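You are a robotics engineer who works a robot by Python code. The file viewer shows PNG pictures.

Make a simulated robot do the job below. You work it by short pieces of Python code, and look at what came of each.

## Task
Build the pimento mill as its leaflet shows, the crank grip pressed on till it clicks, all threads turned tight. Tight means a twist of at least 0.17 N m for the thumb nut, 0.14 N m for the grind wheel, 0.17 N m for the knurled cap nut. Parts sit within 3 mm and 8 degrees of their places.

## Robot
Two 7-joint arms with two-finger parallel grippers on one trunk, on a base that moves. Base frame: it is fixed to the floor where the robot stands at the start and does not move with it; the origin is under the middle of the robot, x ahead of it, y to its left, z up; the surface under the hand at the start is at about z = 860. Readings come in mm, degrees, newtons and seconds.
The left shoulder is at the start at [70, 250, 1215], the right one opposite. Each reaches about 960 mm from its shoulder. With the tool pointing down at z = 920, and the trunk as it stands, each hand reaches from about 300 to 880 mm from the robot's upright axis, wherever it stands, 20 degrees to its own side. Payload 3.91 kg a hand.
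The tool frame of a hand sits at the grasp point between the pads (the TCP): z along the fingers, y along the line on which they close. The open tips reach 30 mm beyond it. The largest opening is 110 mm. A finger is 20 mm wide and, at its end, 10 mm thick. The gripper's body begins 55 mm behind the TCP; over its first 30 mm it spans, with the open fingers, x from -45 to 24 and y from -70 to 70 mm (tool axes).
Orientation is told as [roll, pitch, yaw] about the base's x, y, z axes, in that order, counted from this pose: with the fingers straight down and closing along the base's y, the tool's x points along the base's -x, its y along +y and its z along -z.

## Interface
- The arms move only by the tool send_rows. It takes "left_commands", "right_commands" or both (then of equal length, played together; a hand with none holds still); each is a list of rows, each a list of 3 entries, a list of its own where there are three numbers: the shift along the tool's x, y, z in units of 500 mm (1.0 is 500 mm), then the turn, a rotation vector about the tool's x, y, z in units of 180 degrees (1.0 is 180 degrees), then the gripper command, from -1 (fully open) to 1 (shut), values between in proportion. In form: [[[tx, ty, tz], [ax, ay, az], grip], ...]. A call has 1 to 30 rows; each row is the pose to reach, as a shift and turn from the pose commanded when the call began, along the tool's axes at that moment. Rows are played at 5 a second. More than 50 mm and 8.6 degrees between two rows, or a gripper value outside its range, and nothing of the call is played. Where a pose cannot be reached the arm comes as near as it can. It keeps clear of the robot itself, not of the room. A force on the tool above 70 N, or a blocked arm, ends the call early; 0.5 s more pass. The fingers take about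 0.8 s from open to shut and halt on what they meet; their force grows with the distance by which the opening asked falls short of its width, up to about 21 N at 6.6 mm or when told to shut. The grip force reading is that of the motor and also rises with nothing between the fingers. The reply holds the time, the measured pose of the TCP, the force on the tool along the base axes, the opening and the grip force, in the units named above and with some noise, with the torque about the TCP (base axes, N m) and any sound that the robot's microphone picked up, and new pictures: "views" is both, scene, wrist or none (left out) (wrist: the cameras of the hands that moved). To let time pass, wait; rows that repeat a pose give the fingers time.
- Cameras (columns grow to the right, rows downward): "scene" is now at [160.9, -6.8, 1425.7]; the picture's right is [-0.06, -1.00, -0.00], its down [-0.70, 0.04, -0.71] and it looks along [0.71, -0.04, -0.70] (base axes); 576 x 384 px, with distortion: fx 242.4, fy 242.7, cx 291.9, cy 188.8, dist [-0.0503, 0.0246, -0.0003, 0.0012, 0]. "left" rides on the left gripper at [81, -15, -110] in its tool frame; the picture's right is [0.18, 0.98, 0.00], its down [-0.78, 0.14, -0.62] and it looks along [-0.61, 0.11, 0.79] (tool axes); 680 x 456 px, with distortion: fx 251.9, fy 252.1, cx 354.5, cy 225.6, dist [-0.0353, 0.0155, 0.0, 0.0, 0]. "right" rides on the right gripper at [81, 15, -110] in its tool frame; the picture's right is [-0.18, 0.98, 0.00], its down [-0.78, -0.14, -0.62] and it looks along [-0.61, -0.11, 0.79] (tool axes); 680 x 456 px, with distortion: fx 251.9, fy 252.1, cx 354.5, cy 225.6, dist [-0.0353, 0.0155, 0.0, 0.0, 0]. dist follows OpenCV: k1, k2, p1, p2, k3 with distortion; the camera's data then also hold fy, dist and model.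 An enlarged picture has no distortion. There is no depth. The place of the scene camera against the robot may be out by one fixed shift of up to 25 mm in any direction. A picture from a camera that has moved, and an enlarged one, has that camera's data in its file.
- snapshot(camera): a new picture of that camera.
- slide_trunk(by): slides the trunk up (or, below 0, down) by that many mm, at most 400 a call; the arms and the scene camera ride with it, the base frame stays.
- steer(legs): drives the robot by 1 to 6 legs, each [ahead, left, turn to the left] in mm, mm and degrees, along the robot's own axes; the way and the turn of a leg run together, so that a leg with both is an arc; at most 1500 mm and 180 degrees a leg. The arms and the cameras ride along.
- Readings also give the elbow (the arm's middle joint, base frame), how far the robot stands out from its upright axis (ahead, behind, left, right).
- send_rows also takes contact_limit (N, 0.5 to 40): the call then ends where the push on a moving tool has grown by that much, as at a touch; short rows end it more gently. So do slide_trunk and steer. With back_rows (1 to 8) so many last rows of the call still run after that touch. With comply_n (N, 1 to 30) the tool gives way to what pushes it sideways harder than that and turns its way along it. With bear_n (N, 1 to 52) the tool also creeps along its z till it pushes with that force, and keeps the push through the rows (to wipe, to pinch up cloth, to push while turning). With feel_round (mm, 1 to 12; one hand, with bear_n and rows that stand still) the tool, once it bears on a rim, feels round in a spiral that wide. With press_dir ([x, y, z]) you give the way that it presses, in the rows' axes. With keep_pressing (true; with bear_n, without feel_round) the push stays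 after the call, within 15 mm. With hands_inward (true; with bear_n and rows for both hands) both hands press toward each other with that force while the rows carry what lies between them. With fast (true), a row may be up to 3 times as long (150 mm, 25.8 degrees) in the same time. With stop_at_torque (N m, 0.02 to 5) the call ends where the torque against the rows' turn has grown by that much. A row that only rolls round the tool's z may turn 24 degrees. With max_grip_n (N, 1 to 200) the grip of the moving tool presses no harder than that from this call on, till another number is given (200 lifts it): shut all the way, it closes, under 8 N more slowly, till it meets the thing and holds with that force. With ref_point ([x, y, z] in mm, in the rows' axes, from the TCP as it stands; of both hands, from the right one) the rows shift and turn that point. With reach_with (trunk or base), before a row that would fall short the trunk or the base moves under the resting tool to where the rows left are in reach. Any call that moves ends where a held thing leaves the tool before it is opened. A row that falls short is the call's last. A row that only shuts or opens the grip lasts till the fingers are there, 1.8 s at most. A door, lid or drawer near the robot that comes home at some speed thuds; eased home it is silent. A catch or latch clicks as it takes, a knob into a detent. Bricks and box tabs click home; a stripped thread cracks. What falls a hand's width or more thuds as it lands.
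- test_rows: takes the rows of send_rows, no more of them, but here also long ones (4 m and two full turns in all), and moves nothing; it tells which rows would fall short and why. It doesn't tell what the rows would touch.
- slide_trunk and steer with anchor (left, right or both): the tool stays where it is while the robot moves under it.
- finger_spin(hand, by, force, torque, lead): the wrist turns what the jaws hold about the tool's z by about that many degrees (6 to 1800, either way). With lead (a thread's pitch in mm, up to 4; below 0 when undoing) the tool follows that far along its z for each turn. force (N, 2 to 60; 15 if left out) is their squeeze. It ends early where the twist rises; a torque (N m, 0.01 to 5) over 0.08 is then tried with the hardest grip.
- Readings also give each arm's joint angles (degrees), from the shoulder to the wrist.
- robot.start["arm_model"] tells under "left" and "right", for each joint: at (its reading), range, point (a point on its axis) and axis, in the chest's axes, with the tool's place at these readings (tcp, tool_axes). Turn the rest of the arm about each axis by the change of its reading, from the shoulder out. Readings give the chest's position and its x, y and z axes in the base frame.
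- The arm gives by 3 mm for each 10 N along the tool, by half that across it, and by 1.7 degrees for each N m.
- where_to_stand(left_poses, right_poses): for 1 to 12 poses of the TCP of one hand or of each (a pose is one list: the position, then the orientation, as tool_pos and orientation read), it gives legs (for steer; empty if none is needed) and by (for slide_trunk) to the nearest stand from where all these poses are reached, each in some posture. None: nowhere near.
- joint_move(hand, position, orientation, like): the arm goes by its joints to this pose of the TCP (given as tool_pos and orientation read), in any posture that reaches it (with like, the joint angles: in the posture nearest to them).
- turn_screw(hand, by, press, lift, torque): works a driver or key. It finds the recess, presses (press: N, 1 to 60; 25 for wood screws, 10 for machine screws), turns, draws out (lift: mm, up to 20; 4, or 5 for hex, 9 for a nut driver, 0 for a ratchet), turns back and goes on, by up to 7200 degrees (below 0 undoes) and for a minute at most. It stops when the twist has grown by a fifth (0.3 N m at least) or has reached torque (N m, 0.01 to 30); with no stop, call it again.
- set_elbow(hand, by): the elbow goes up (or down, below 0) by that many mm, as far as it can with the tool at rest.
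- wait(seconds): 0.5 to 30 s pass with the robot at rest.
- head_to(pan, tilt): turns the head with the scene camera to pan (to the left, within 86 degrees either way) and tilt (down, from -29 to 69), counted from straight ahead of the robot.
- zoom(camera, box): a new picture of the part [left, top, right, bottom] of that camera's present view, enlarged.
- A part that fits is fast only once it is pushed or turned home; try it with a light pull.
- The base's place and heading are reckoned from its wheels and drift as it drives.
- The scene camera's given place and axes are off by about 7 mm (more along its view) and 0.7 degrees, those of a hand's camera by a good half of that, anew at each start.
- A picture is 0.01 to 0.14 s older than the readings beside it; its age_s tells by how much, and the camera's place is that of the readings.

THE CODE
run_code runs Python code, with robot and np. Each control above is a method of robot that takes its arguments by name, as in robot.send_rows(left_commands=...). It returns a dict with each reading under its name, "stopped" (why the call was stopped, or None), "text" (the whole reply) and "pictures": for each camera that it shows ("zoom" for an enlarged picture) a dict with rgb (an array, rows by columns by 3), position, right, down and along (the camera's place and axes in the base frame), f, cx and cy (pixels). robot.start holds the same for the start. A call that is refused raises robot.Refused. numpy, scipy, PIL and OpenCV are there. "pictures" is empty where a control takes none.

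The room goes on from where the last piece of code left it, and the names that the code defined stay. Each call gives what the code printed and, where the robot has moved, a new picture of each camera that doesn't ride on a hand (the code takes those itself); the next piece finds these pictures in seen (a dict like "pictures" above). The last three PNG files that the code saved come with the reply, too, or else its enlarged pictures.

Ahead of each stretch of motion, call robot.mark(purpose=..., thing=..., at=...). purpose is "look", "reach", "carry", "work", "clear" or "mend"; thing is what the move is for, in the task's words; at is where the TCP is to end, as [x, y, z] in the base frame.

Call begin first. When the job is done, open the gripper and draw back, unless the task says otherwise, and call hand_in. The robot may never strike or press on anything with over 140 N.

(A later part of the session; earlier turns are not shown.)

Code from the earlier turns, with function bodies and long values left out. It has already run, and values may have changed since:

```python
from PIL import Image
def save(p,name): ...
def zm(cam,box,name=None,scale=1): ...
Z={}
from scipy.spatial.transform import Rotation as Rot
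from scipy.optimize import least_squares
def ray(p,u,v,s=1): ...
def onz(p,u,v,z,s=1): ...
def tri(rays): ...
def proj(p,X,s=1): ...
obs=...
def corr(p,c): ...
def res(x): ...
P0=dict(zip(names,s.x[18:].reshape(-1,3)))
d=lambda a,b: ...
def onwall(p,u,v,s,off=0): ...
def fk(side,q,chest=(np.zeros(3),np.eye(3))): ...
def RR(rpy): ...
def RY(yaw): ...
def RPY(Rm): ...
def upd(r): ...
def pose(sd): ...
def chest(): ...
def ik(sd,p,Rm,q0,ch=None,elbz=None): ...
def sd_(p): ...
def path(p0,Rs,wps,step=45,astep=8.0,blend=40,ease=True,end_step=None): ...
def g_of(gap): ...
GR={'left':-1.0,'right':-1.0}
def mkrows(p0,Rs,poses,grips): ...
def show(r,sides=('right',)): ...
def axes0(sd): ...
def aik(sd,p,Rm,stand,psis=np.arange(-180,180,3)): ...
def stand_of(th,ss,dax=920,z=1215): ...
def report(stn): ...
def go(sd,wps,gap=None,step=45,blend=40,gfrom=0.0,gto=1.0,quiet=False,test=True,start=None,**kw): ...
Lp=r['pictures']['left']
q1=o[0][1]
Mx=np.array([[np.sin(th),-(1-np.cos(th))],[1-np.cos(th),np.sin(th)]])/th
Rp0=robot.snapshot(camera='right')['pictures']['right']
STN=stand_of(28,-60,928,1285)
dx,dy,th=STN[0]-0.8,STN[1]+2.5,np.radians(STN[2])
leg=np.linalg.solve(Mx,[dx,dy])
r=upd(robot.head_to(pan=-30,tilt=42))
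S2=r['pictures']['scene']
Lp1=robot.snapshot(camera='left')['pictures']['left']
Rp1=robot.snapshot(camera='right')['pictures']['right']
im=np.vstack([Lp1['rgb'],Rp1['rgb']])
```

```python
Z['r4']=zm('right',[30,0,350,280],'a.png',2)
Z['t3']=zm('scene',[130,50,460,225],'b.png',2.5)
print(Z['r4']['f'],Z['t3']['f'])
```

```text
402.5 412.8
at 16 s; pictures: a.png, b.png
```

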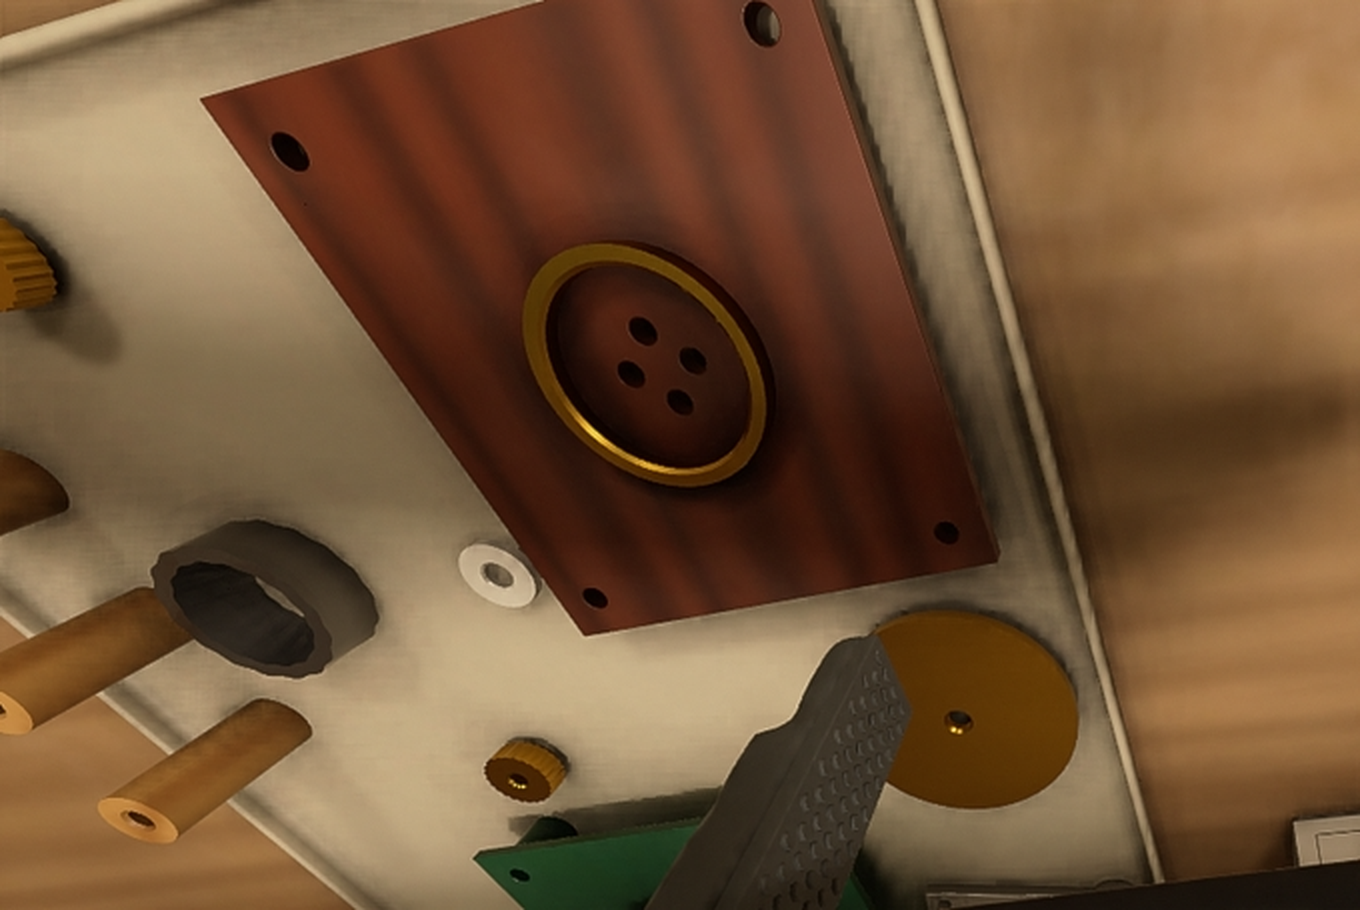

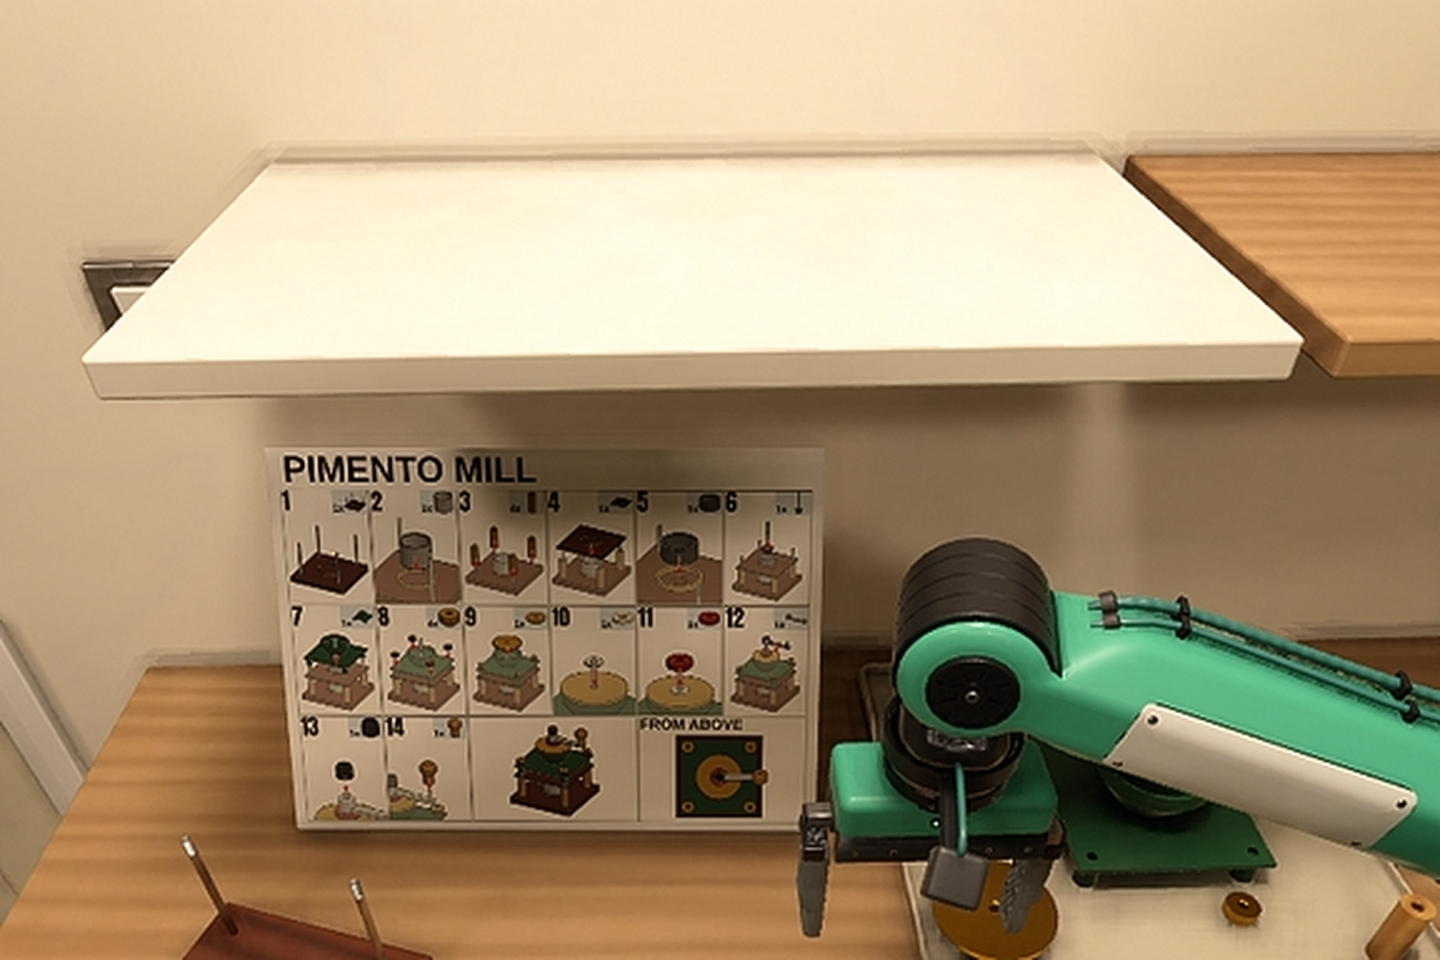

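```python
def camcorr(p,c):
    """correction in the camera's own axes"""
    q=dict(p); B=np.array([p['right'],p['down'],p['along']],float).T
    u_,_,vt=np.linalg.svd(B); B=u_@vt
    q['position']=np.array(p['position'])+B@c[:3]
    B2=B@Rot.from_rotvec(np.radians(c[3:6])).as_matrix()
    q['right'],q['down'],q['along']=B2.T
    return q
def odo(p,o):
    q=dict(p); A=Rot.from_euler('z',o[2],degrees=True).as_matrix(); c=np.array([700,0,0.])
    q['position']=A@(np.array(p['position'])-c)+c+[o[0],o[1],0]
    for k in('right','down','along'): q[k]=A@np.array(p[k])
    return q
Z['Lp']=Lp; Z['Rp0']=Rp0
INFO={k:('s0' if k[0]=='s' else k[0],True,k[0]+'0') for k in ['s1','s2','s3','s4','s5','s6','l1','l2','r1','r2','r3']}
INFO.update({'Lp':('l',True,'l1'),'Rp0':('r',True,'r1'),'t1':('s1',False,'t'),'t2':('s1',False,'t'),'t3':('s1',False,'t'),'r4':('r',False,'r2')})
OB={k:[(c,u,w,2) for c,u,w in v] for k,v in obs.items()}
def add(pic,s,**kw):
    for k,(u,w) in kw.items(): OB.setdefault(k,[]).append((pic,u,w,s))
add('t1',2,rodN_tip=(557,457),rodN_ft=(653,617),rodL_tip=(206,351),rodL_ft=(336,514),rodF_tip=(468,51),rodF_ft=(557,223),rodR_tip=(780,131),rodR_ft=(843,301))
add('s4',2,rodL_tip=(204,265))
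add('t2',2,phNL=(206,630),phNR=(544,617),phFL=(125,328),phFR=(419,318),pcNL=(178,669),pcNR=(594,652),pcFL=(86,303),pcFR=(440,292),washer=(512,353),nutB=(542,180),nutA=(829,601),sp1=(1061,531),sp2=(973,401),sp3=(897,287),sp4=(828,185),hhNL=(293,101),hhNR=(557,94))
add('s3',2,sp3=(770,224))
add('r4',2,phNL=(762,23),phNR=(290,151),phFL=(946,532),phFR=(595,598),pcNR=(201,99),pcFL=(996,562),pcFR=(585,636),washer=(497,575),nutB=(518,780),lid=(958,721),sp4=(139,819),hhNR=(519,876))
add('Rp0',2,phNL=(1164,290),phFL=(1153,465),nutA=(737,454),sp1=(643,542))
add('Lp',2,rodL_tip=(1168,346),rodF_tip=(1217,468),rodL_ft=(1063,281),rodF_ft=(1118,391))
add('t3',2.5,shFR=(1303,339),shFRu=(1290,378),shW=(1346,341),shWu=(1337,377),shWb=(1130,157),lfTL=(265,447),lfTR=(825,448),lfBL=(297,829),tabBL=(147,669))
add('s6',2.5,shFR=(892,165),shFRu=(884,198),shW=(928,168),shWu=(919,199),shWb=(843,77),lfTL=(165,281),lfTR=(567,306),lfBL=(163,566),tabBL=(85,464))
LOOSE={'shFR','shFRu','shW','shWu','shWb','lfTL','lfTR','lfBL','tabBL','cN','cR','cL','cF','ring','grip','shaft_ft','pin'}
CAL={'l':np.zeros(6),'r':np.zeros(6),'s0':np.zeros(6),'s1':np.zeros(6)}; ODO=np.zeros(3); PT=dict(P0)
SAME=[['rodN_ft','rodL_ft','rodF_ft','rodR_ft'],['rodN_tip','rodF_tip','rodR_tip','rodL_tip'],['phNL','phNR','phFL','phFR','pcNL','pcNR','pcFL','pcFR'],['sp1','sp2','sp3','sp4'],['nutA','nutB','nutC','nutD'],['hhNL','hhNR','hhFL']]
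def ba(verbose=True):
    global ODO
    names=[k for k in OB if len({INFO[c][2] for c,*_ in OB[k]})>=2]
    cams=list(CAL); grps=sorted({INFO[c][2] for k in names for c,*_ in OB[k] if INFO[c][0] in 'lr'})
    for k in names:
        if k not in PT: PT[k]=tri([ray(Z[c],u,w,s) for c,u,w,s in OB[k]])[0]
    x0=np.r_[np.concatenate([CAL[c] for c in cams]),ODO,np.zeros(6*len(grps)),np.concatenate([PT[k] for k in names])]
    n1=6*len(cams); n2=n1+3+6*len(grps)
    bypic={}
    for i,k in enumerate(names):
        for c,u,w,s in OB[k]: bypic.setdefault((c,s),[]).append((i,u,w,(4 if k in LOOSE else 1.0)))
    bypic={k:np.array(v) for k,v in bypic.items()}
    def res(x,rep=False):
        C=dict(zip(cams,x[:n1].reshape(-1,6))); o=x[n1:n1+3]; G=dict(zip(grps,x[n1+3:n2].reshape(-1,6))); PA=x[n2:].reshape(-1,3); P=dict(zip(names,PA)); r=[]
        for (c,s),v in bypic.items():
            cam,old,g=INFO[c]; p=camcorr(Z[c],C[cam]+G.get(g,0))
            if old: p=odo(p,o)
            e=(proj(p,PA[v[:,0].astype(int)],s)-v[:,1:3])/v[:,3:4]/1.2; r.append(e.ravel())
            if rep:
                for j in np.where(np.abs(e).max(1)>2.2)[0]: print('big',c,names[int(v[j,0])],e[j])
        for c in cams: r.append(C[c]/(np.array([2.5,2.5,3.5,.3,.3,.3]) if c in 'lr' else np.array([14,14,14,.5,.5,.5])))
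        r.append(o/[5,5,.5])
        for g in grps: r.append(G[g]/[.2,.2,.2,.04,.04,.04])
        for ks in SAME:
            z=np.array([P[k][2] for k in ks if k in P]); r.append((z-z.mean())/0.2)
        for a_ in 'NFRL': r.append((P['rod%s_tip'%a_]-P['rod%s_ft'%a_])[:2]/0.4)
        return np.concatenate(r)
    s=least_squares(res,x0,loss='soft_l1',f_scale=2.0); x=s.x; res(x,True)
    for c,v in zip(cams,x[:n1].reshape(-1,6)): CAL[c]=v.copy()
    ODO=x[n1:n1+3].copy(); PT.update(zip(names,x[n2:].reshape(-1,3).copy()))
    cov=np.linalg.inv(s.jac.T@s.jac); sg=np.sqrt(np.diag(cov))
    print('cost',s.cost,'n',len(s.fun)-len(x),'odo',ODO)
    for i,c in enumerate(cams): print(c,CAL[c],'+-',sg[6*i:6*i+6])
    if verbose:
        for g,v in zip(grps,x[n1+3:n2].reshape(-1,6)): print(g,v)
        for k,e in zip(names,sg[n2:].reshape(-1,3)): print(k,PT[k],e,sd_(PT[k])[:2])
ba()
```

```text
cost 33.99460666222923 n 169 odo [-1.73 -0.31  0.01]
l [ 4.84  2.03 -0.35 -0.11  0.31 -0.01] +- [1.11 1.6  1.91 0.15 0.1  0.12]
r [-6.35 -1.46  2.06 -0.02 -0.24 -0.11] +- [1.67 1.63 2.02 0.11 0.1  0.11]
s0 [-5.26 -6.48 -0.84 -0.03 -0.23 -0.02] +- [1.82 2.04 2.03 0.1  0.11 0.1 ]
s1 [-4.54 -5.04 -2.43 -0.01 -0.31 -0.03] +- [2.18 2.24 2.23 0.13 0.13 0.12]
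l0 [ 0.01 -0.03  0.02  0.   -0.   -0.01]
l1 [ 0.01  0.05 -0.02 -0.01  0.01  0.01]
r0 [ 0.    0.1  -0.02 -0.03  0.   -0.  ]
r1 [-0.03 -0.1   0.01  0.02 -0.01 -0.  ]
r2 [ 0.   -0.01  0.02  0.    0.    0.  ]
rodN_tip [694.92 263.56 983.55] [1.4  1.03 2.45] [407.97 476.12]
rodN_ft [694.6  263.66 880.47] [1.39 1.02 2.55] [407.99 476.45]
rodL_ft [758.83 371.04 880.51] [1.5  0.96 2.55] [526.74 437.03]
rodF_tip [866.4  307.11 983.42] [1.57 1.04 2.45] [487.65 318.16]
rodF_ft [866.32 307.2  880.52] [1.56 1.03 2.55] [487.72 318.26]
rodR_tip [802.39 199.82 983.49] [1.45 1.1  2.45] [369.04 357.39]
rodR_ft [802.2  199.89 880.48] [1.44 1.09 2.55] [369.07 357.59]
cN [666.16 256.47 878.2 ] [2.23 1.7  4.25] [394.8  502.65]
cR [808.83 170.32 880.54] [3.98 1.66 5.14] [341.64 344.7 ]
cL [750.34 400.26 879.05] [3.76 3.21 5.45] [553.43 451.65]
cF [899.11 315.57 876.39] [7.54 3.43 7.52] [503.   288.07]
phNL [ 560.1  -173.28  881.9 ] [1.39 1.72 2.48] [-47.72 513.02]
phNR [ 533.67 -295.04  881.96] [1.6  2.01 2.49] [-172.31  512.42]
phFL [ 681.75 -199.74  881.9 ] [1.34 1.73 2.49] [-47.18 388.53]
phFR [ 655.44 -321.55  881.88] [1.55 2.01 2.49] [-171.79  387.8 ]
pcNL [ 550.16 -158.01  881.72] [1.39 1.73 2.49] [-34.96 526.03]
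pcNR [ 518.47 -304.93  881.75] [1.63 2.04 2.49] [-185.26  525.11]
pcFL [ 696.89 -189.81  881.88] [1.33 1.71 2.49] [-34.2 375.9]
pcFR [ 665.01 -336.89  881.83] [1.58 2.05 2.49] [-184.7   375.13]
washer [ 637.84 -359.12  867.8 ] [1.62 2.11 2.56] [-212.28  396.83]
lid [ 752.05 -239.26  875.8 ] [1.49 1.82 2.6 ] [-70.51 311.33]
nutB [ 706.24 -417.57  878.96] [1.71 2.25 2.57] [-254.52  317.39]
hhNL [ 767.49 -324.08  890.95] [1.57 2.02 2.53] [-149.97  277.87]
hhNR [ 741.14 -445.79  890.98] [1.77 2.3  2.53] [-274.5  277.2]
sp1 [ 503.26 -467.14  921.57] [1.94 2.46 2.54] [-346.92  504.79]
sp2 [ 552.33 -477.77  921.48] [1.92 2.44 2.54] [-346.65  454.59]
sp4 [ 650.38 -498.83  921.52] [1.88 2.45 2.53] [-345.95  354.3 ]
nutA [ 513.41 -402.32  879.  ] [1.81 2.3  2.57] [-281.43  508.93]
ring [ 611.77 -431.3   886.94] [3.69 3.44 5.1 ] [-288.4   406.63]
shaft_tip [ 982.86 -293.99  978.65] [1.9  2.13 2.5 ] [-73.89  74.14]
shaft_ft [ 985.65 -295.74  888.21] [3.47 3.18 3.43] [-75.    71.04]
nutC [ 978.13 -352.49  878.99] [1.94 2.26 2.57] [-132.03   66.07]
nutD [ 977.   -414.2   879.07] [2.05 2.42 2.57] [-192.52   53.8 ]
hub [ 880.85 -231.18  881.47] [1.64 1.88 2.52] [-34.7  187.34]
pin [ 847.23 -305.16  887.21] [2.41 2.85 3.08] [-114.21  204.12]
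grip [ 923.2  -292.87  906.87] [2.87 2.97 3.17] [-85.73 132.63]
hhFL [ 889.49 -350.4   890.86] [1.75 2.18 2.53] [-149.21  153.06]
rodL_tip [758.82 371.04 983.43] [1.51 0.97 2.45] [526.74 437.04]
sp3 [ 601.42 -488.31  921.52] [1.91 2.48 2.54] [-346.3   404.38]
shFR [ 752.53 -315.69 1300.26] [9.21 7.55 4.39] [-145.02  294.29]
shFRu [ 751.24 -316.18 1281.72] [9.32 7.67 4.73] [-145.78  295.44]
shW [ 747.16 -336.11 1299.4 ] [8.99 7.8  4.35] [-166.12  295.1 ]
shWu [ 741.86 -334.28 1283.79] [8.94 7.81 4.61] [-165.48  300.68]
shWb [1057.76 -407.33 1299.58] [22.63 13.73  6.08] [-168.3   -23.55]
lfTL [1128.6   234.84 1121.35] [32.61  7.59 14.33] [473.96  46.53]
lfTR [1003.85 -172.59 1130.75] [22.68  7.86 11.41] [49.16 79.97]
lfBL [971.78 270.62 865.85] [24.68  8.4  22.44] [474.88 207.37]
tabBL [1230.69  423.19  856.31] [43.66 17.42 29.13] [679.95 -12.3 ]
at 16 s; pictures: none, as the robot has not moved
```

```python
def cal(p,cam):
    return camcorr(p,CAL[{'left':'l','right':'r','scene':'s1'}.get(cam,cam)])
def calZ(k):
    cam,old,g=INFO[k]; p=camcorr(Z[k],CAL[cam]); return odo(p,ODO) if old else p
print('shelf FL',onz(calZ('t3'),83,358,1300,2.5),sd_(onz(calZ('t3'),83,358,1300,2.5)))
cup0=onz(calZ('s2'),498,162,912,2); print('cup',cup0,sd_(cup0))
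def go2(wl,wr,gapl=None,gapr=None,step=45,**kw):
    cmds={};pp={}
    for sd,w,gap in(('left',wl,gapl),('right',wr,gapr)):
        p0,Rs=pose(sd); ps=path(p0,Rs,w,step=step); g0=GR[sd]; g1=g0 if gap is None else g_of(gap)
        pp[sd]=mkrows(p0,Rs,ps,g0+(g1-g0)*(np.arange(len(ps))+1)/len(ps)); GR[sd]=g1
    n=max(len(v) for v in pp.values()); assert n<=30,n
    for sd in pp: cmds[sd+'_commands']=pp[sd]+[pp[sd][-1]]*(n-len(pp[sd]))
    t=robot.test_rows(**cmds)['text']
    if 'every row is in reach' not in t: print('TEST:',t); raise RuntimeError('out of reach')
    r=upd(robot.send_rows(**cmds,**kw)); show(r,('left','right')); return r
robot.mark(purpose='reach',thing='cup',at=[cup0[0]-15,cup0[1]+3,985])
r=go2([((665,535,1085),RR([0,-45,-66]))],[((800,-400,1005),None),((cup0[0]-15,cup0[1]+3,985),RY(-12.5))],gapr=75)
Z['r5']=robot.snapshot(camera='right')['pictures']['right']; Z['l3']=robot.snapshot(camera='left')['pictures']['left']
def up(p,name,s=2): Image.fromarray(p['rgb']).resize((int(p['rgb'].shape[1]*s),int(p['rgb'].shape[0]*s)),Image.LANCZOS).save(name)
up(Z['r5'],'a.png'); up(Z['l3'],'b.png')
```

```text
shelf FL [ 879.12  251.72 1300.  ] [ 436.34  293.74 1300.  ]
cup [ 935.93 -475.11  912.  ] [-260.89   80.69  912.  ]
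t 19.6 stopped: None
left [ 666.1  534.9 1085.8] [ -0.1 -44.9 -66. ] F [-0.3  0.9  0.1] T [-0.01  0.01 -0.01] gap 109.9 0.1 
   q [ 67.2  68.2 -70.7 101.3 118.8 -62.3 -59.3] elbow [ 247.3  743.8 1224.2]
right [ 921.4 -473.1  985.2] [ -0.1  -0.1 -12.6] F [ 0.4 -0.1  0. ] T [ 0.   -0.01  0.  ] gap 74.7 0.1 
   q [ 41.8  64.8 -28.6  58.6  65.9 -93.2  10.6] elbow [ 548.7 -441.8 1164. ]
  >> left joints allow a turn about the tool's z of: [110.0, -240.0] | right joints allow a turn about the tool's z of: [170.0, -180.0]
at 20 s; pictures: scene, a.png, b.png
```

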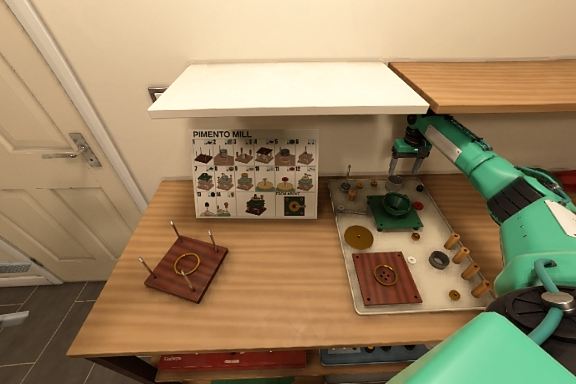

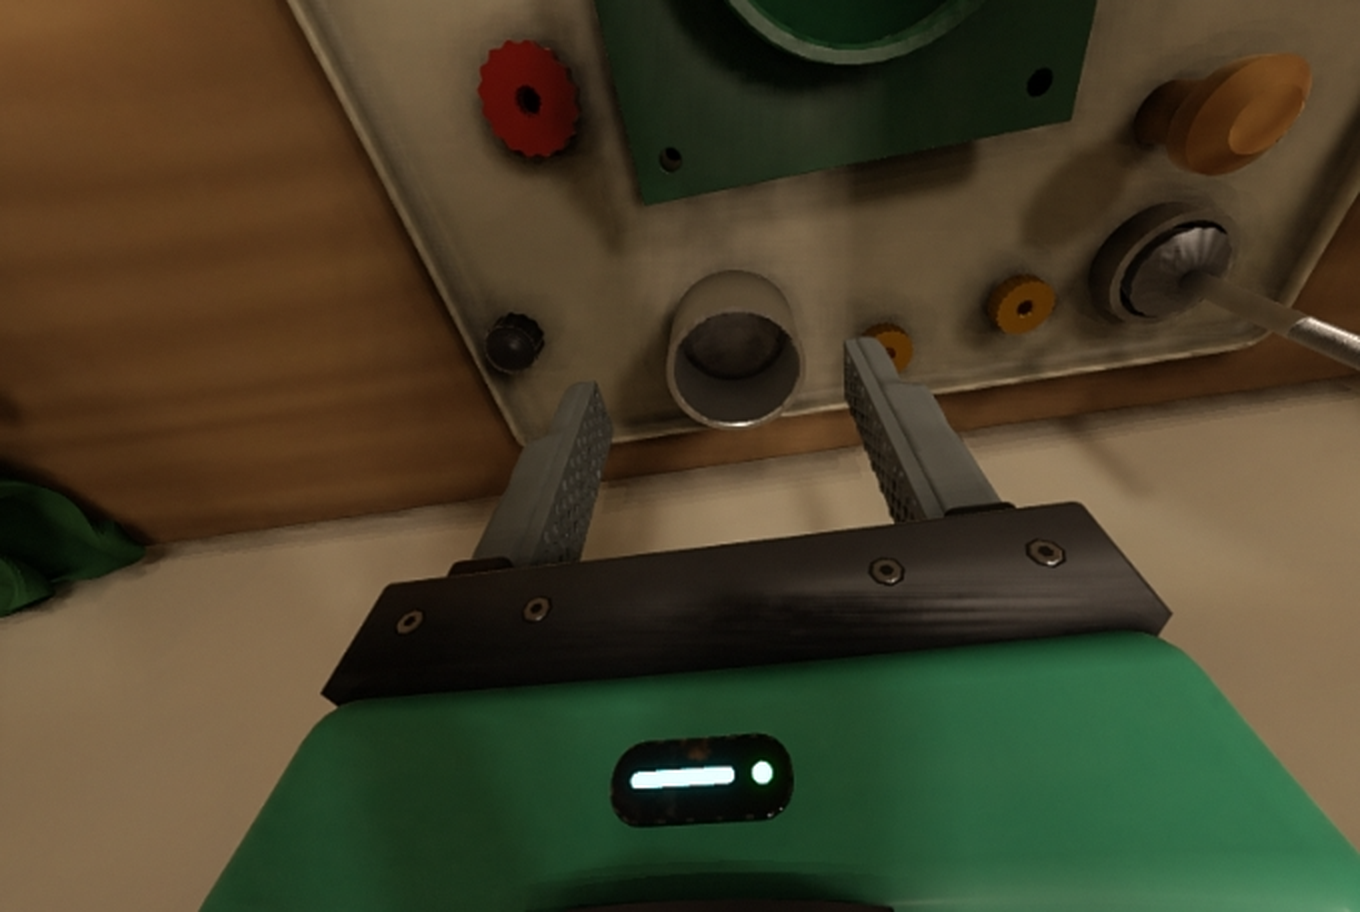

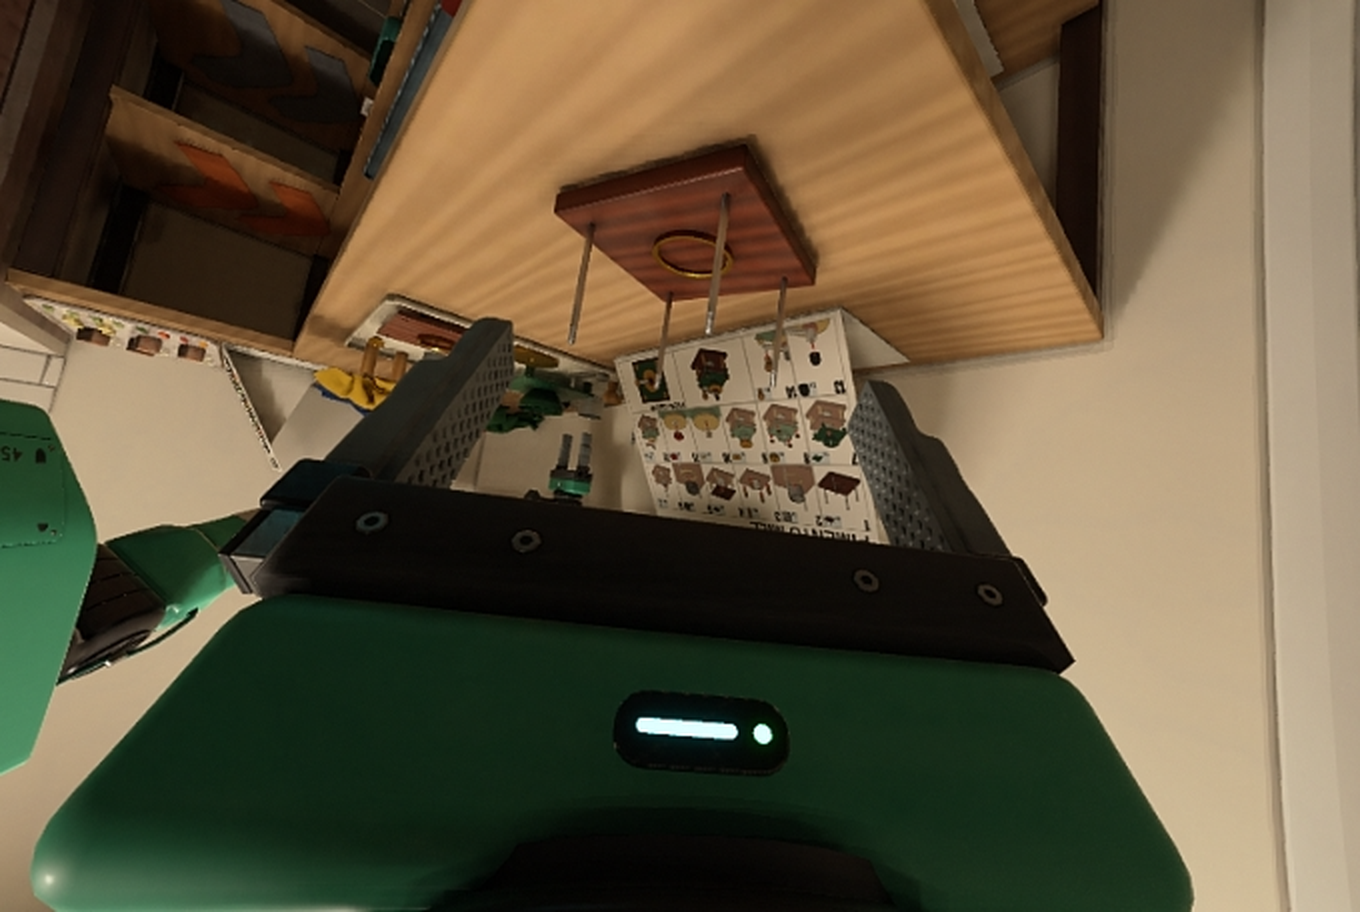

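```python
Z['r6']=zm('right',[225,5,470,225],'a.png',2)
Z['t4']=zm('scene',[330,150,435,235],'b.png',2)
Z['l4']=zm('left',[265,65,420,205],'c.png',2)
```

```text
at 20 s; pictures: a.png, b.png, c.png
```

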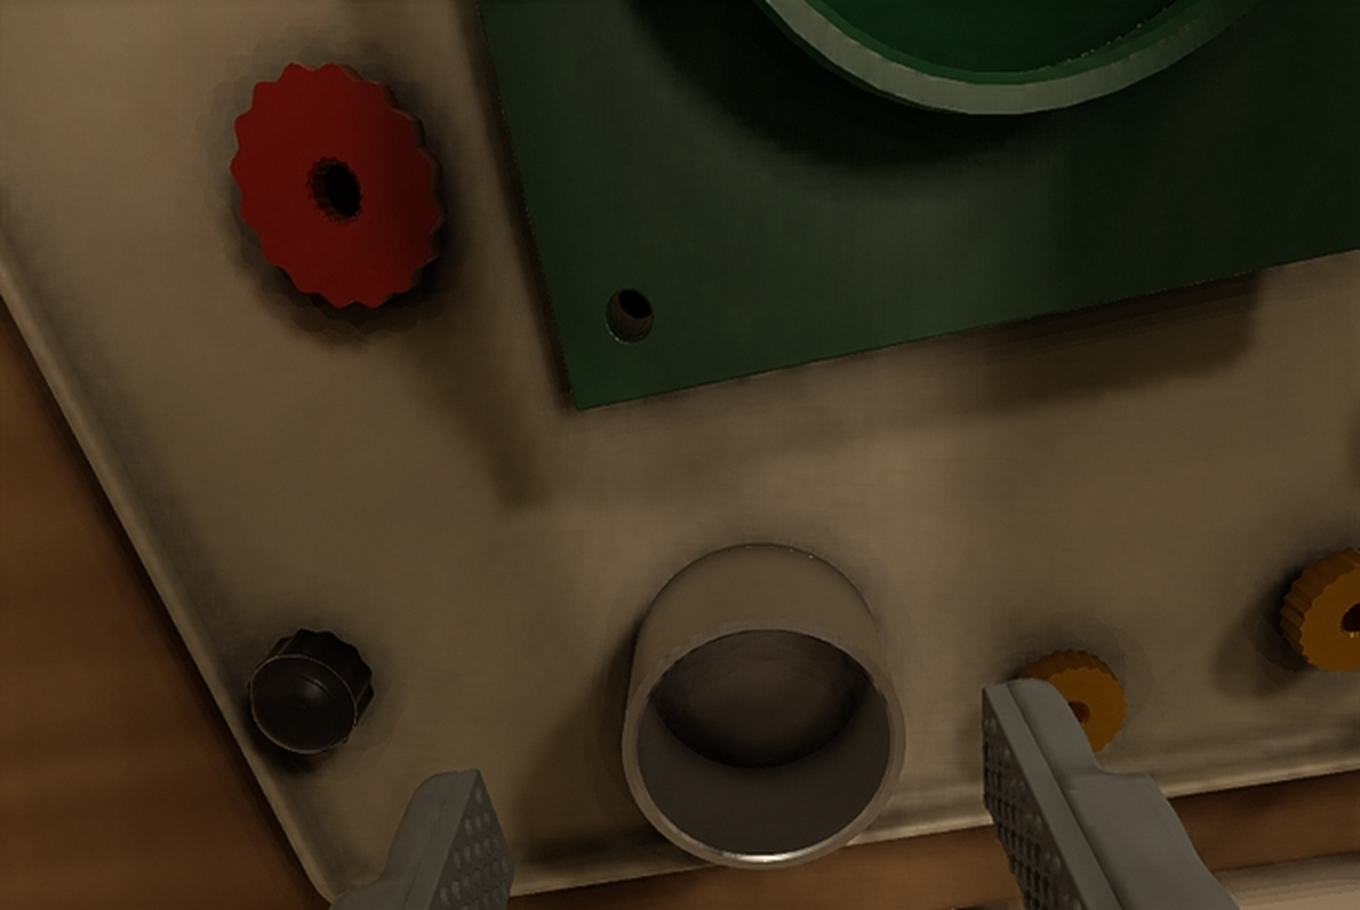

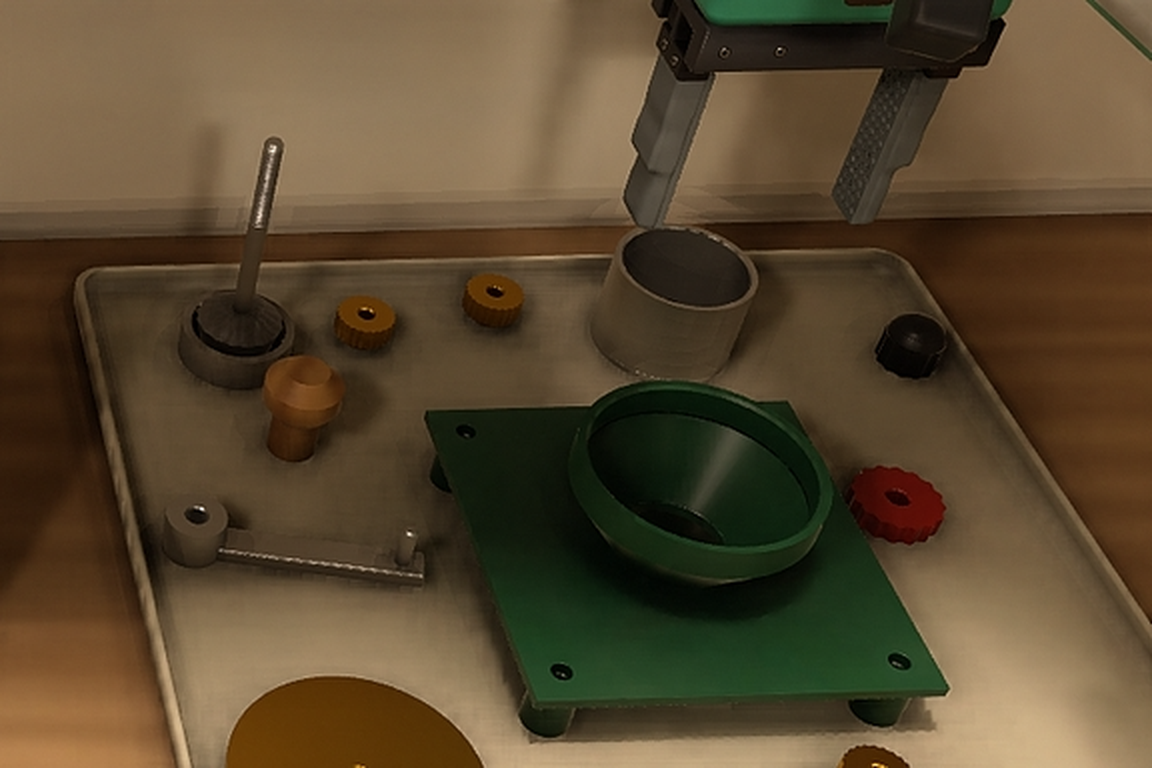

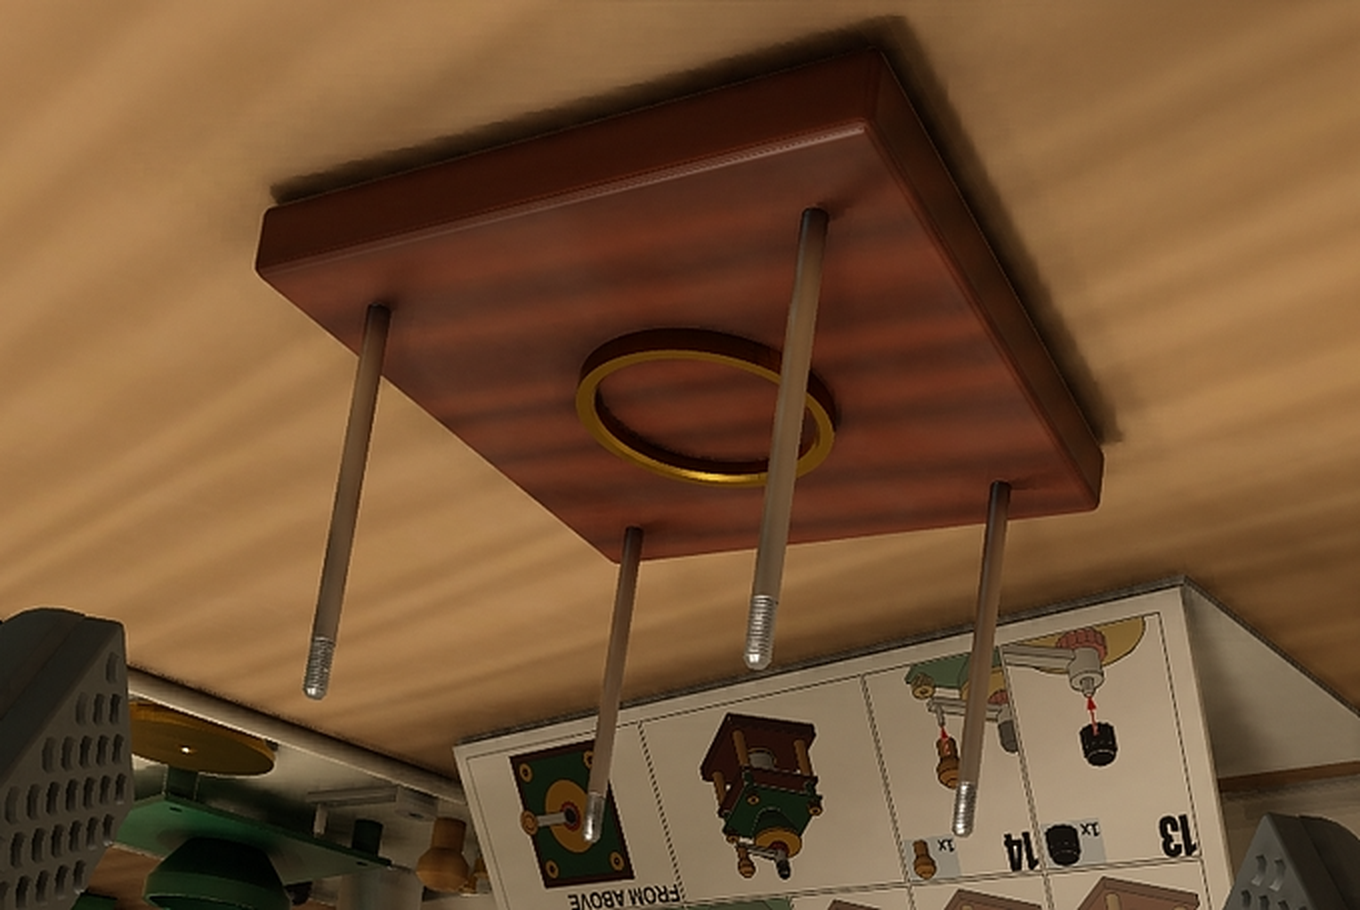

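```python
Z['r7']=zm('right',[420,10,680,200],'a.png',2)
```

```text
at 20 s; pictures: a.png
```

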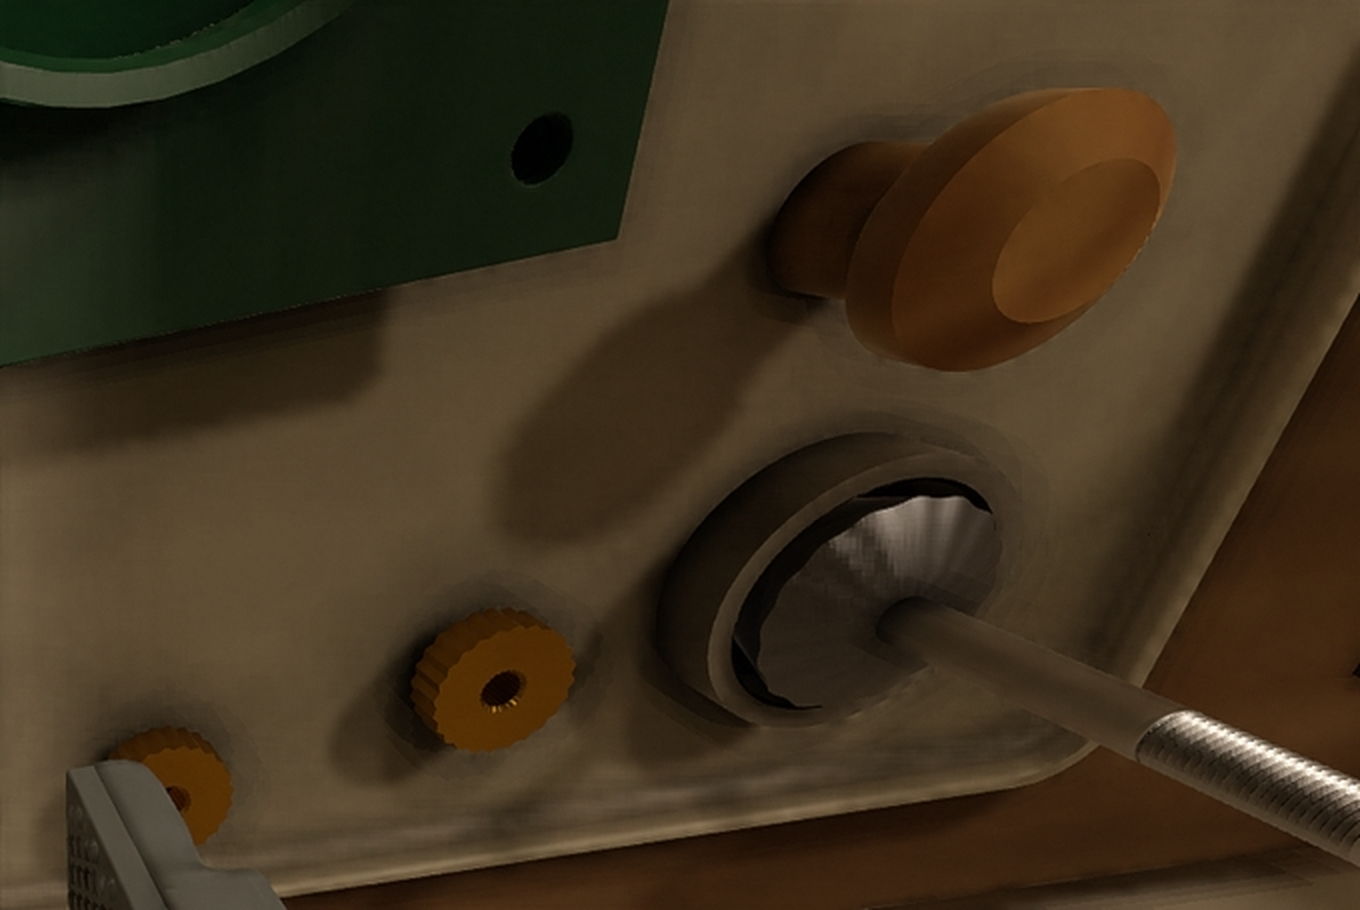

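```python
INFO.update({'r5':('r',False,'r3'),'r6':('r',False,'r3'),'r7':('r',False,'r3'),'t4':('s1',False,'t'),'l4':('l',False,'l2')})
add('r6',2,wheel=(335,189),hhFR=(630,315),hcFR=(577,409))
add('r7',2,hhFL=(542,148),hcFL=(618,238),nutC=(502,691),grip=(1076,240))
add('t4',2,shaft_tip=(274,142),nutC=(367,314),nutD=(495,291),grip=(311,373),hub=(197,514),pin=(411,532),hhFL=(465,431),hhNL=(561,671),hhNR=(899,661),wheel=(899,497),hcFL=(426,411),hcFR=(788,402))
add('s2',2,wheel=(716,463),hcFL=(103,288),hcFR=(593,330),hhFL=(147,313),hhNL=(182,568),hhNR=(637,613))
add('l1',2,hcFL=(160,357))
add('l4',2,rodN_tip=(315,695),rodN_ft=(379,310),rodL_tip=(758,665),rodL_ft=(815,214),rodR_tip=(591,840),rodR_ft=(634,531),rodF_tip=(962,833),rodF_ft=(1000,486))
SAME[-1]=['hhNL','hhNR','hhFL','hhFR','hcFL','hcFR']
ba()
```

```text
big Lp rodF_tip [0.41 2.29]
cost 47.694259282861864 n 228 odo [-1.08  0.04 -0.01]
l [ 4.72  4.83 -2.87  0.05  0.28  0.08] +- [0.86 1.05 1.09 0.1  0.08 0.07]
r [-6.03  0.34 -0.55  0.   -0.22 -0.08] +- [1.22 0.97 1.23 0.08 0.07 0.07]
s0 [ -5.11 -10.    -2.94  -0.12  -0.25   0.04] +- [1.39 1.15 1.24 0.06 0.08 0.06]
s1 [-5.28 -8.89 -3.64 -0.13 -0.28  0.02] +- [1.69 1.27 1.45 0.08 0.08 0.06]
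l0 [ 0.03  0.02  0.   -0.01  0.01 -0.02]
l1 [ 0.01  0.08 -0.01 -0.02  0.    0.02]
l2 [-0.02 -0.08 -0.    0.03 -0.    0.01]
r0 [ 0.    0.09 -0.   -0.02  0.    0.  ]
r1 [-0.04 -0.12 -0.    0.03 -0.01 -0.01]
r2 [ 0.04  0.04  0.02 -0.01  0.    0.  ]
r3 [-0.02 -0.01 -0.02 -0.    0.   -0.  ]
rodN_tip [695.39 263.68 987.58] [0.68 0.81 1.  ] [408.18 475.68]
rodN_ft [695.05 263.89 884.39] [0.68 0.79 1.  ] [408.31 476.06]
rodL_ft [759.09 371.03 884.38] [0.65 0.72 0.99] [526.79 436.78]
rodF_tip [866.14 306.77 987.5 ] [0.68 0.74 1.  ] [487.27 318.34]
rodF_ft [866.02 306.93 884.51] [0.69 0.73 1.  ] [487.4  318.49]
rodR_tip [802.33 199.84 987.63] [0.67 0.81 1.01] [369.04 357.45]
rodR_ft [802.1  199.94 884.48] [0.67 0.81 1.01] [369.1 357.7]
cN [666.47 256.68 882.32] [1.93 1.56 3.62] [395.08 502.4 ]
cR [808.62 170.46 884.59] [3.81 1.48 4.64] [341.73 344.94]
cL [750.63 400.11 883.22] [3.49 3.14 4.92] [553.34 451.34]
cF [898.31 315.1  880.89] [7.31 3.33 7.1 ] [502.37 288.74]
phNL [ 560.26 -172.57  885.53] [0.94 1.2  1.27] [-46.99 513.02]
phNR [ 533.82 -294.13  885.56] [0.97 1.33 1.28] [-171.39  512.47]
phFL [ 681.69 -199.03  885.5 ] [0.95 1.17 1.28] [-46.49 388.74]
phFR [ 655.33 -320.62  885.46] [0.99 1.29 1.28] [-170.91  388.1 ]
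pcNL [ 550.4  -157.26  885.33] [0.96 1.22 1.28] [-34.18 525.96]
pcNR [ 518.65 -304.    885.34] [0.98 1.35 1.28] [-184.32  525.14]
pcFL [ 696.81 -189.11  885.49] [0.95 1.17 1.28] [-33.53 376.13]
pcFR [ 664.86 -335.95  885.42] [1.   1.31 1.28] [-183.8   375.48]
washer [ 637.78 -358.17  871.29] [1.02 1.34 1.37] [-211.37  397.1 ]
lid [ 751.84 -238.51  879.34] [1.13 1.2  1.43] [-69.83 311.69]
nutB [ 706.03 -416.56  882.37] [1.05 1.31 1.31] [-253.58  317.81]
hhNL [ 767.3  -323.26  894.29] [0.99 1.19 1.29] [-149.21  278.23]
hhNR [ 740.85 -444.8   894.32] [1.05 1.28 1.29] [-273.59  277.69]
sp1 [ 503.4  -466.1   924.95] [1.08 1.5  1.38] [-345.86  504.88]
sp2 [ 552.38 -476.71  924.85] [1.09 1.47 1.38] [-345.6   454.76]
sp4 [ 650.26 -497.71  924.86] [1.08 1.43 1.37] [-344.88  354.67]
nutA [ 513.55 -401.33  882.43] [1.05 1.42 1.31] [-280.44  509.01]
ring [ 611.75 -430.28  890.34] [3.39 2.93 4.63] [-287.4   406.88]
shaft_tip [ 982.2  -293.29  981.9 ] [1.13 1.2  1.34] [-73.35  74.94]
shaft_ft [ 984.35 -294.79  891.74] [3.09 2.64 2.64] [-74.36  72.51]
nutC [ 976.5  -351.49  882.37] [0.96 1.06 1.29] [-131.41   67.88]
nutD [ 975.64 -413.04  882.51] [1.1  1.19 1.32] [-191.68   55.38]
hub [ 880.19 -230.48  885.14] [1.01 1.16 1.31] [-34.16 188.14]
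pin [ 846.33 -304.27  890.86] [1.86 2.15 2.14] [-113.53  205.2 ]
grip [ 922.57 -292.69  909.9 ] [1.03 1.14 1.39] [-85.7  133.28]
hhFL [ 888.43 -349.4   894.33] [0.92 1.07 1.26] [-148.46  154.31]
rodL_tip [759.27 370.89 987.59] [0.65 0.74 0.99] [526.69 436.57]
sp3 [ 601.37 -487.23  924.89] [1.11 1.49 1.38] [-345.25  404.66]
shFR [ 753.56 -315.56 1302.95] [9.06 7.37 3.94] [-144.67  293.31]
shFRu [ 752.22 -316.02 1284.42] [9.19 7.5  4.32] [-145.41  294.52]
shW [ 748.19 -335.98 1302.08] [8.83 7.62 3.9 ] [-165.77  294.13]
shWu [ 742.84 -334.12 1286.49] [8.78 7.63 4.19] [-165.11  299.75]
shWb [1058.4  -407.28 1301.71] [22.49 13.54  5.76] [-168.11  -24.16]
lfTL [1127.58  234.27 1124.76] [32.25  7.43 14.09] [473.17  47.4 ]
lfTR [1003.95 -172.33 1133.49] [22.54  7.7  11.23] [49.44 79.94]
lfBL [971.14 270.4  869.92] [24.47  8.32 22.25] [474.52 207.95]
tabBL [1228.61  422.04  860.72] [43.11 17.19 28.81] [678.39 -10.51]
wheel [ 825.69 -512.51  876.64] [0.99 1.21 1.41] [-321.29  180.19]
hcFR [ 871.45 -486.24  894.25] [0.98 1.18 1.3 ] [-285.73  141.22]
hcFL [ 903.68 -339.54  894.14] [0.91 1.06 1.27] [-135.53  141.56]
at 20 s; pictures: none, as the robot has not moved
```

```python
Z['rf1']=zm('right',[240,165,354,241]); Z['rf2']=zm('right',[380,150,494,226])
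Z['lf1']=zm('left',[190,145,304,221]); Z['lf2']=zm('left',[385,175,499,251])
def bright(p,g=0.6): return (255*(p['rgb']/255.)**g).astype(np.uint8)
im=np.vstack([np.hstack([bright(Z['rf1']),bright(Z['rf2'])]),np.hstack([bright(Z['lf1']),bright(Z['lf2'])])]); Image.fromarray(im).save('a.png'); print(im.shape,Z['rf1']['f'])
Z['tf1']=zm('scene',[375,150,425,183]); Image.fromarray(bright(Z['tf1'])).resize((1152,768),Image.LANCZOS).save('b.png'); print(Z['tf1']['f'])
TP={'r3':pose('right'),'l2':pose('left')}
for k,cam,g in(('rf1','right',74.7),('rf2','right',74.7),('lf1','left',109.9),('lf2','left',109.9),('tf1','scene',74.7)):
    p,Rm=pose('left' if cam=='left' else 'right')
    print(k,proj(cal(Z[k],cam),[p+Rm@[x,y*g/2,30] for y in(-1,1) for x in(10,-10)],2 if cam=='scene' else 1).ravel())
```

```text
(910, 1360, 3) 1489.8
2726.8
rf1 [ 391.62  135.26  442.85  284.6  1091.78   21.16 1094.47  186.61]
rf2 [-439.57  225.58 -388.65  374.06  256.49  112.15  259.16  276.64]
lf1 [ 411.23   74.01  420.24  242.96 1419.61  241.99 1359.07  387.21]
lf2 [-747.97 -106.14 -738.89   64.04  267.74   63.06  206.76  209.34]
tf1 [838.37 586.22 789.53 508.43 376.53 596.92 335.28 518.81]
at 20 s; pictures: a.png, b.png
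```

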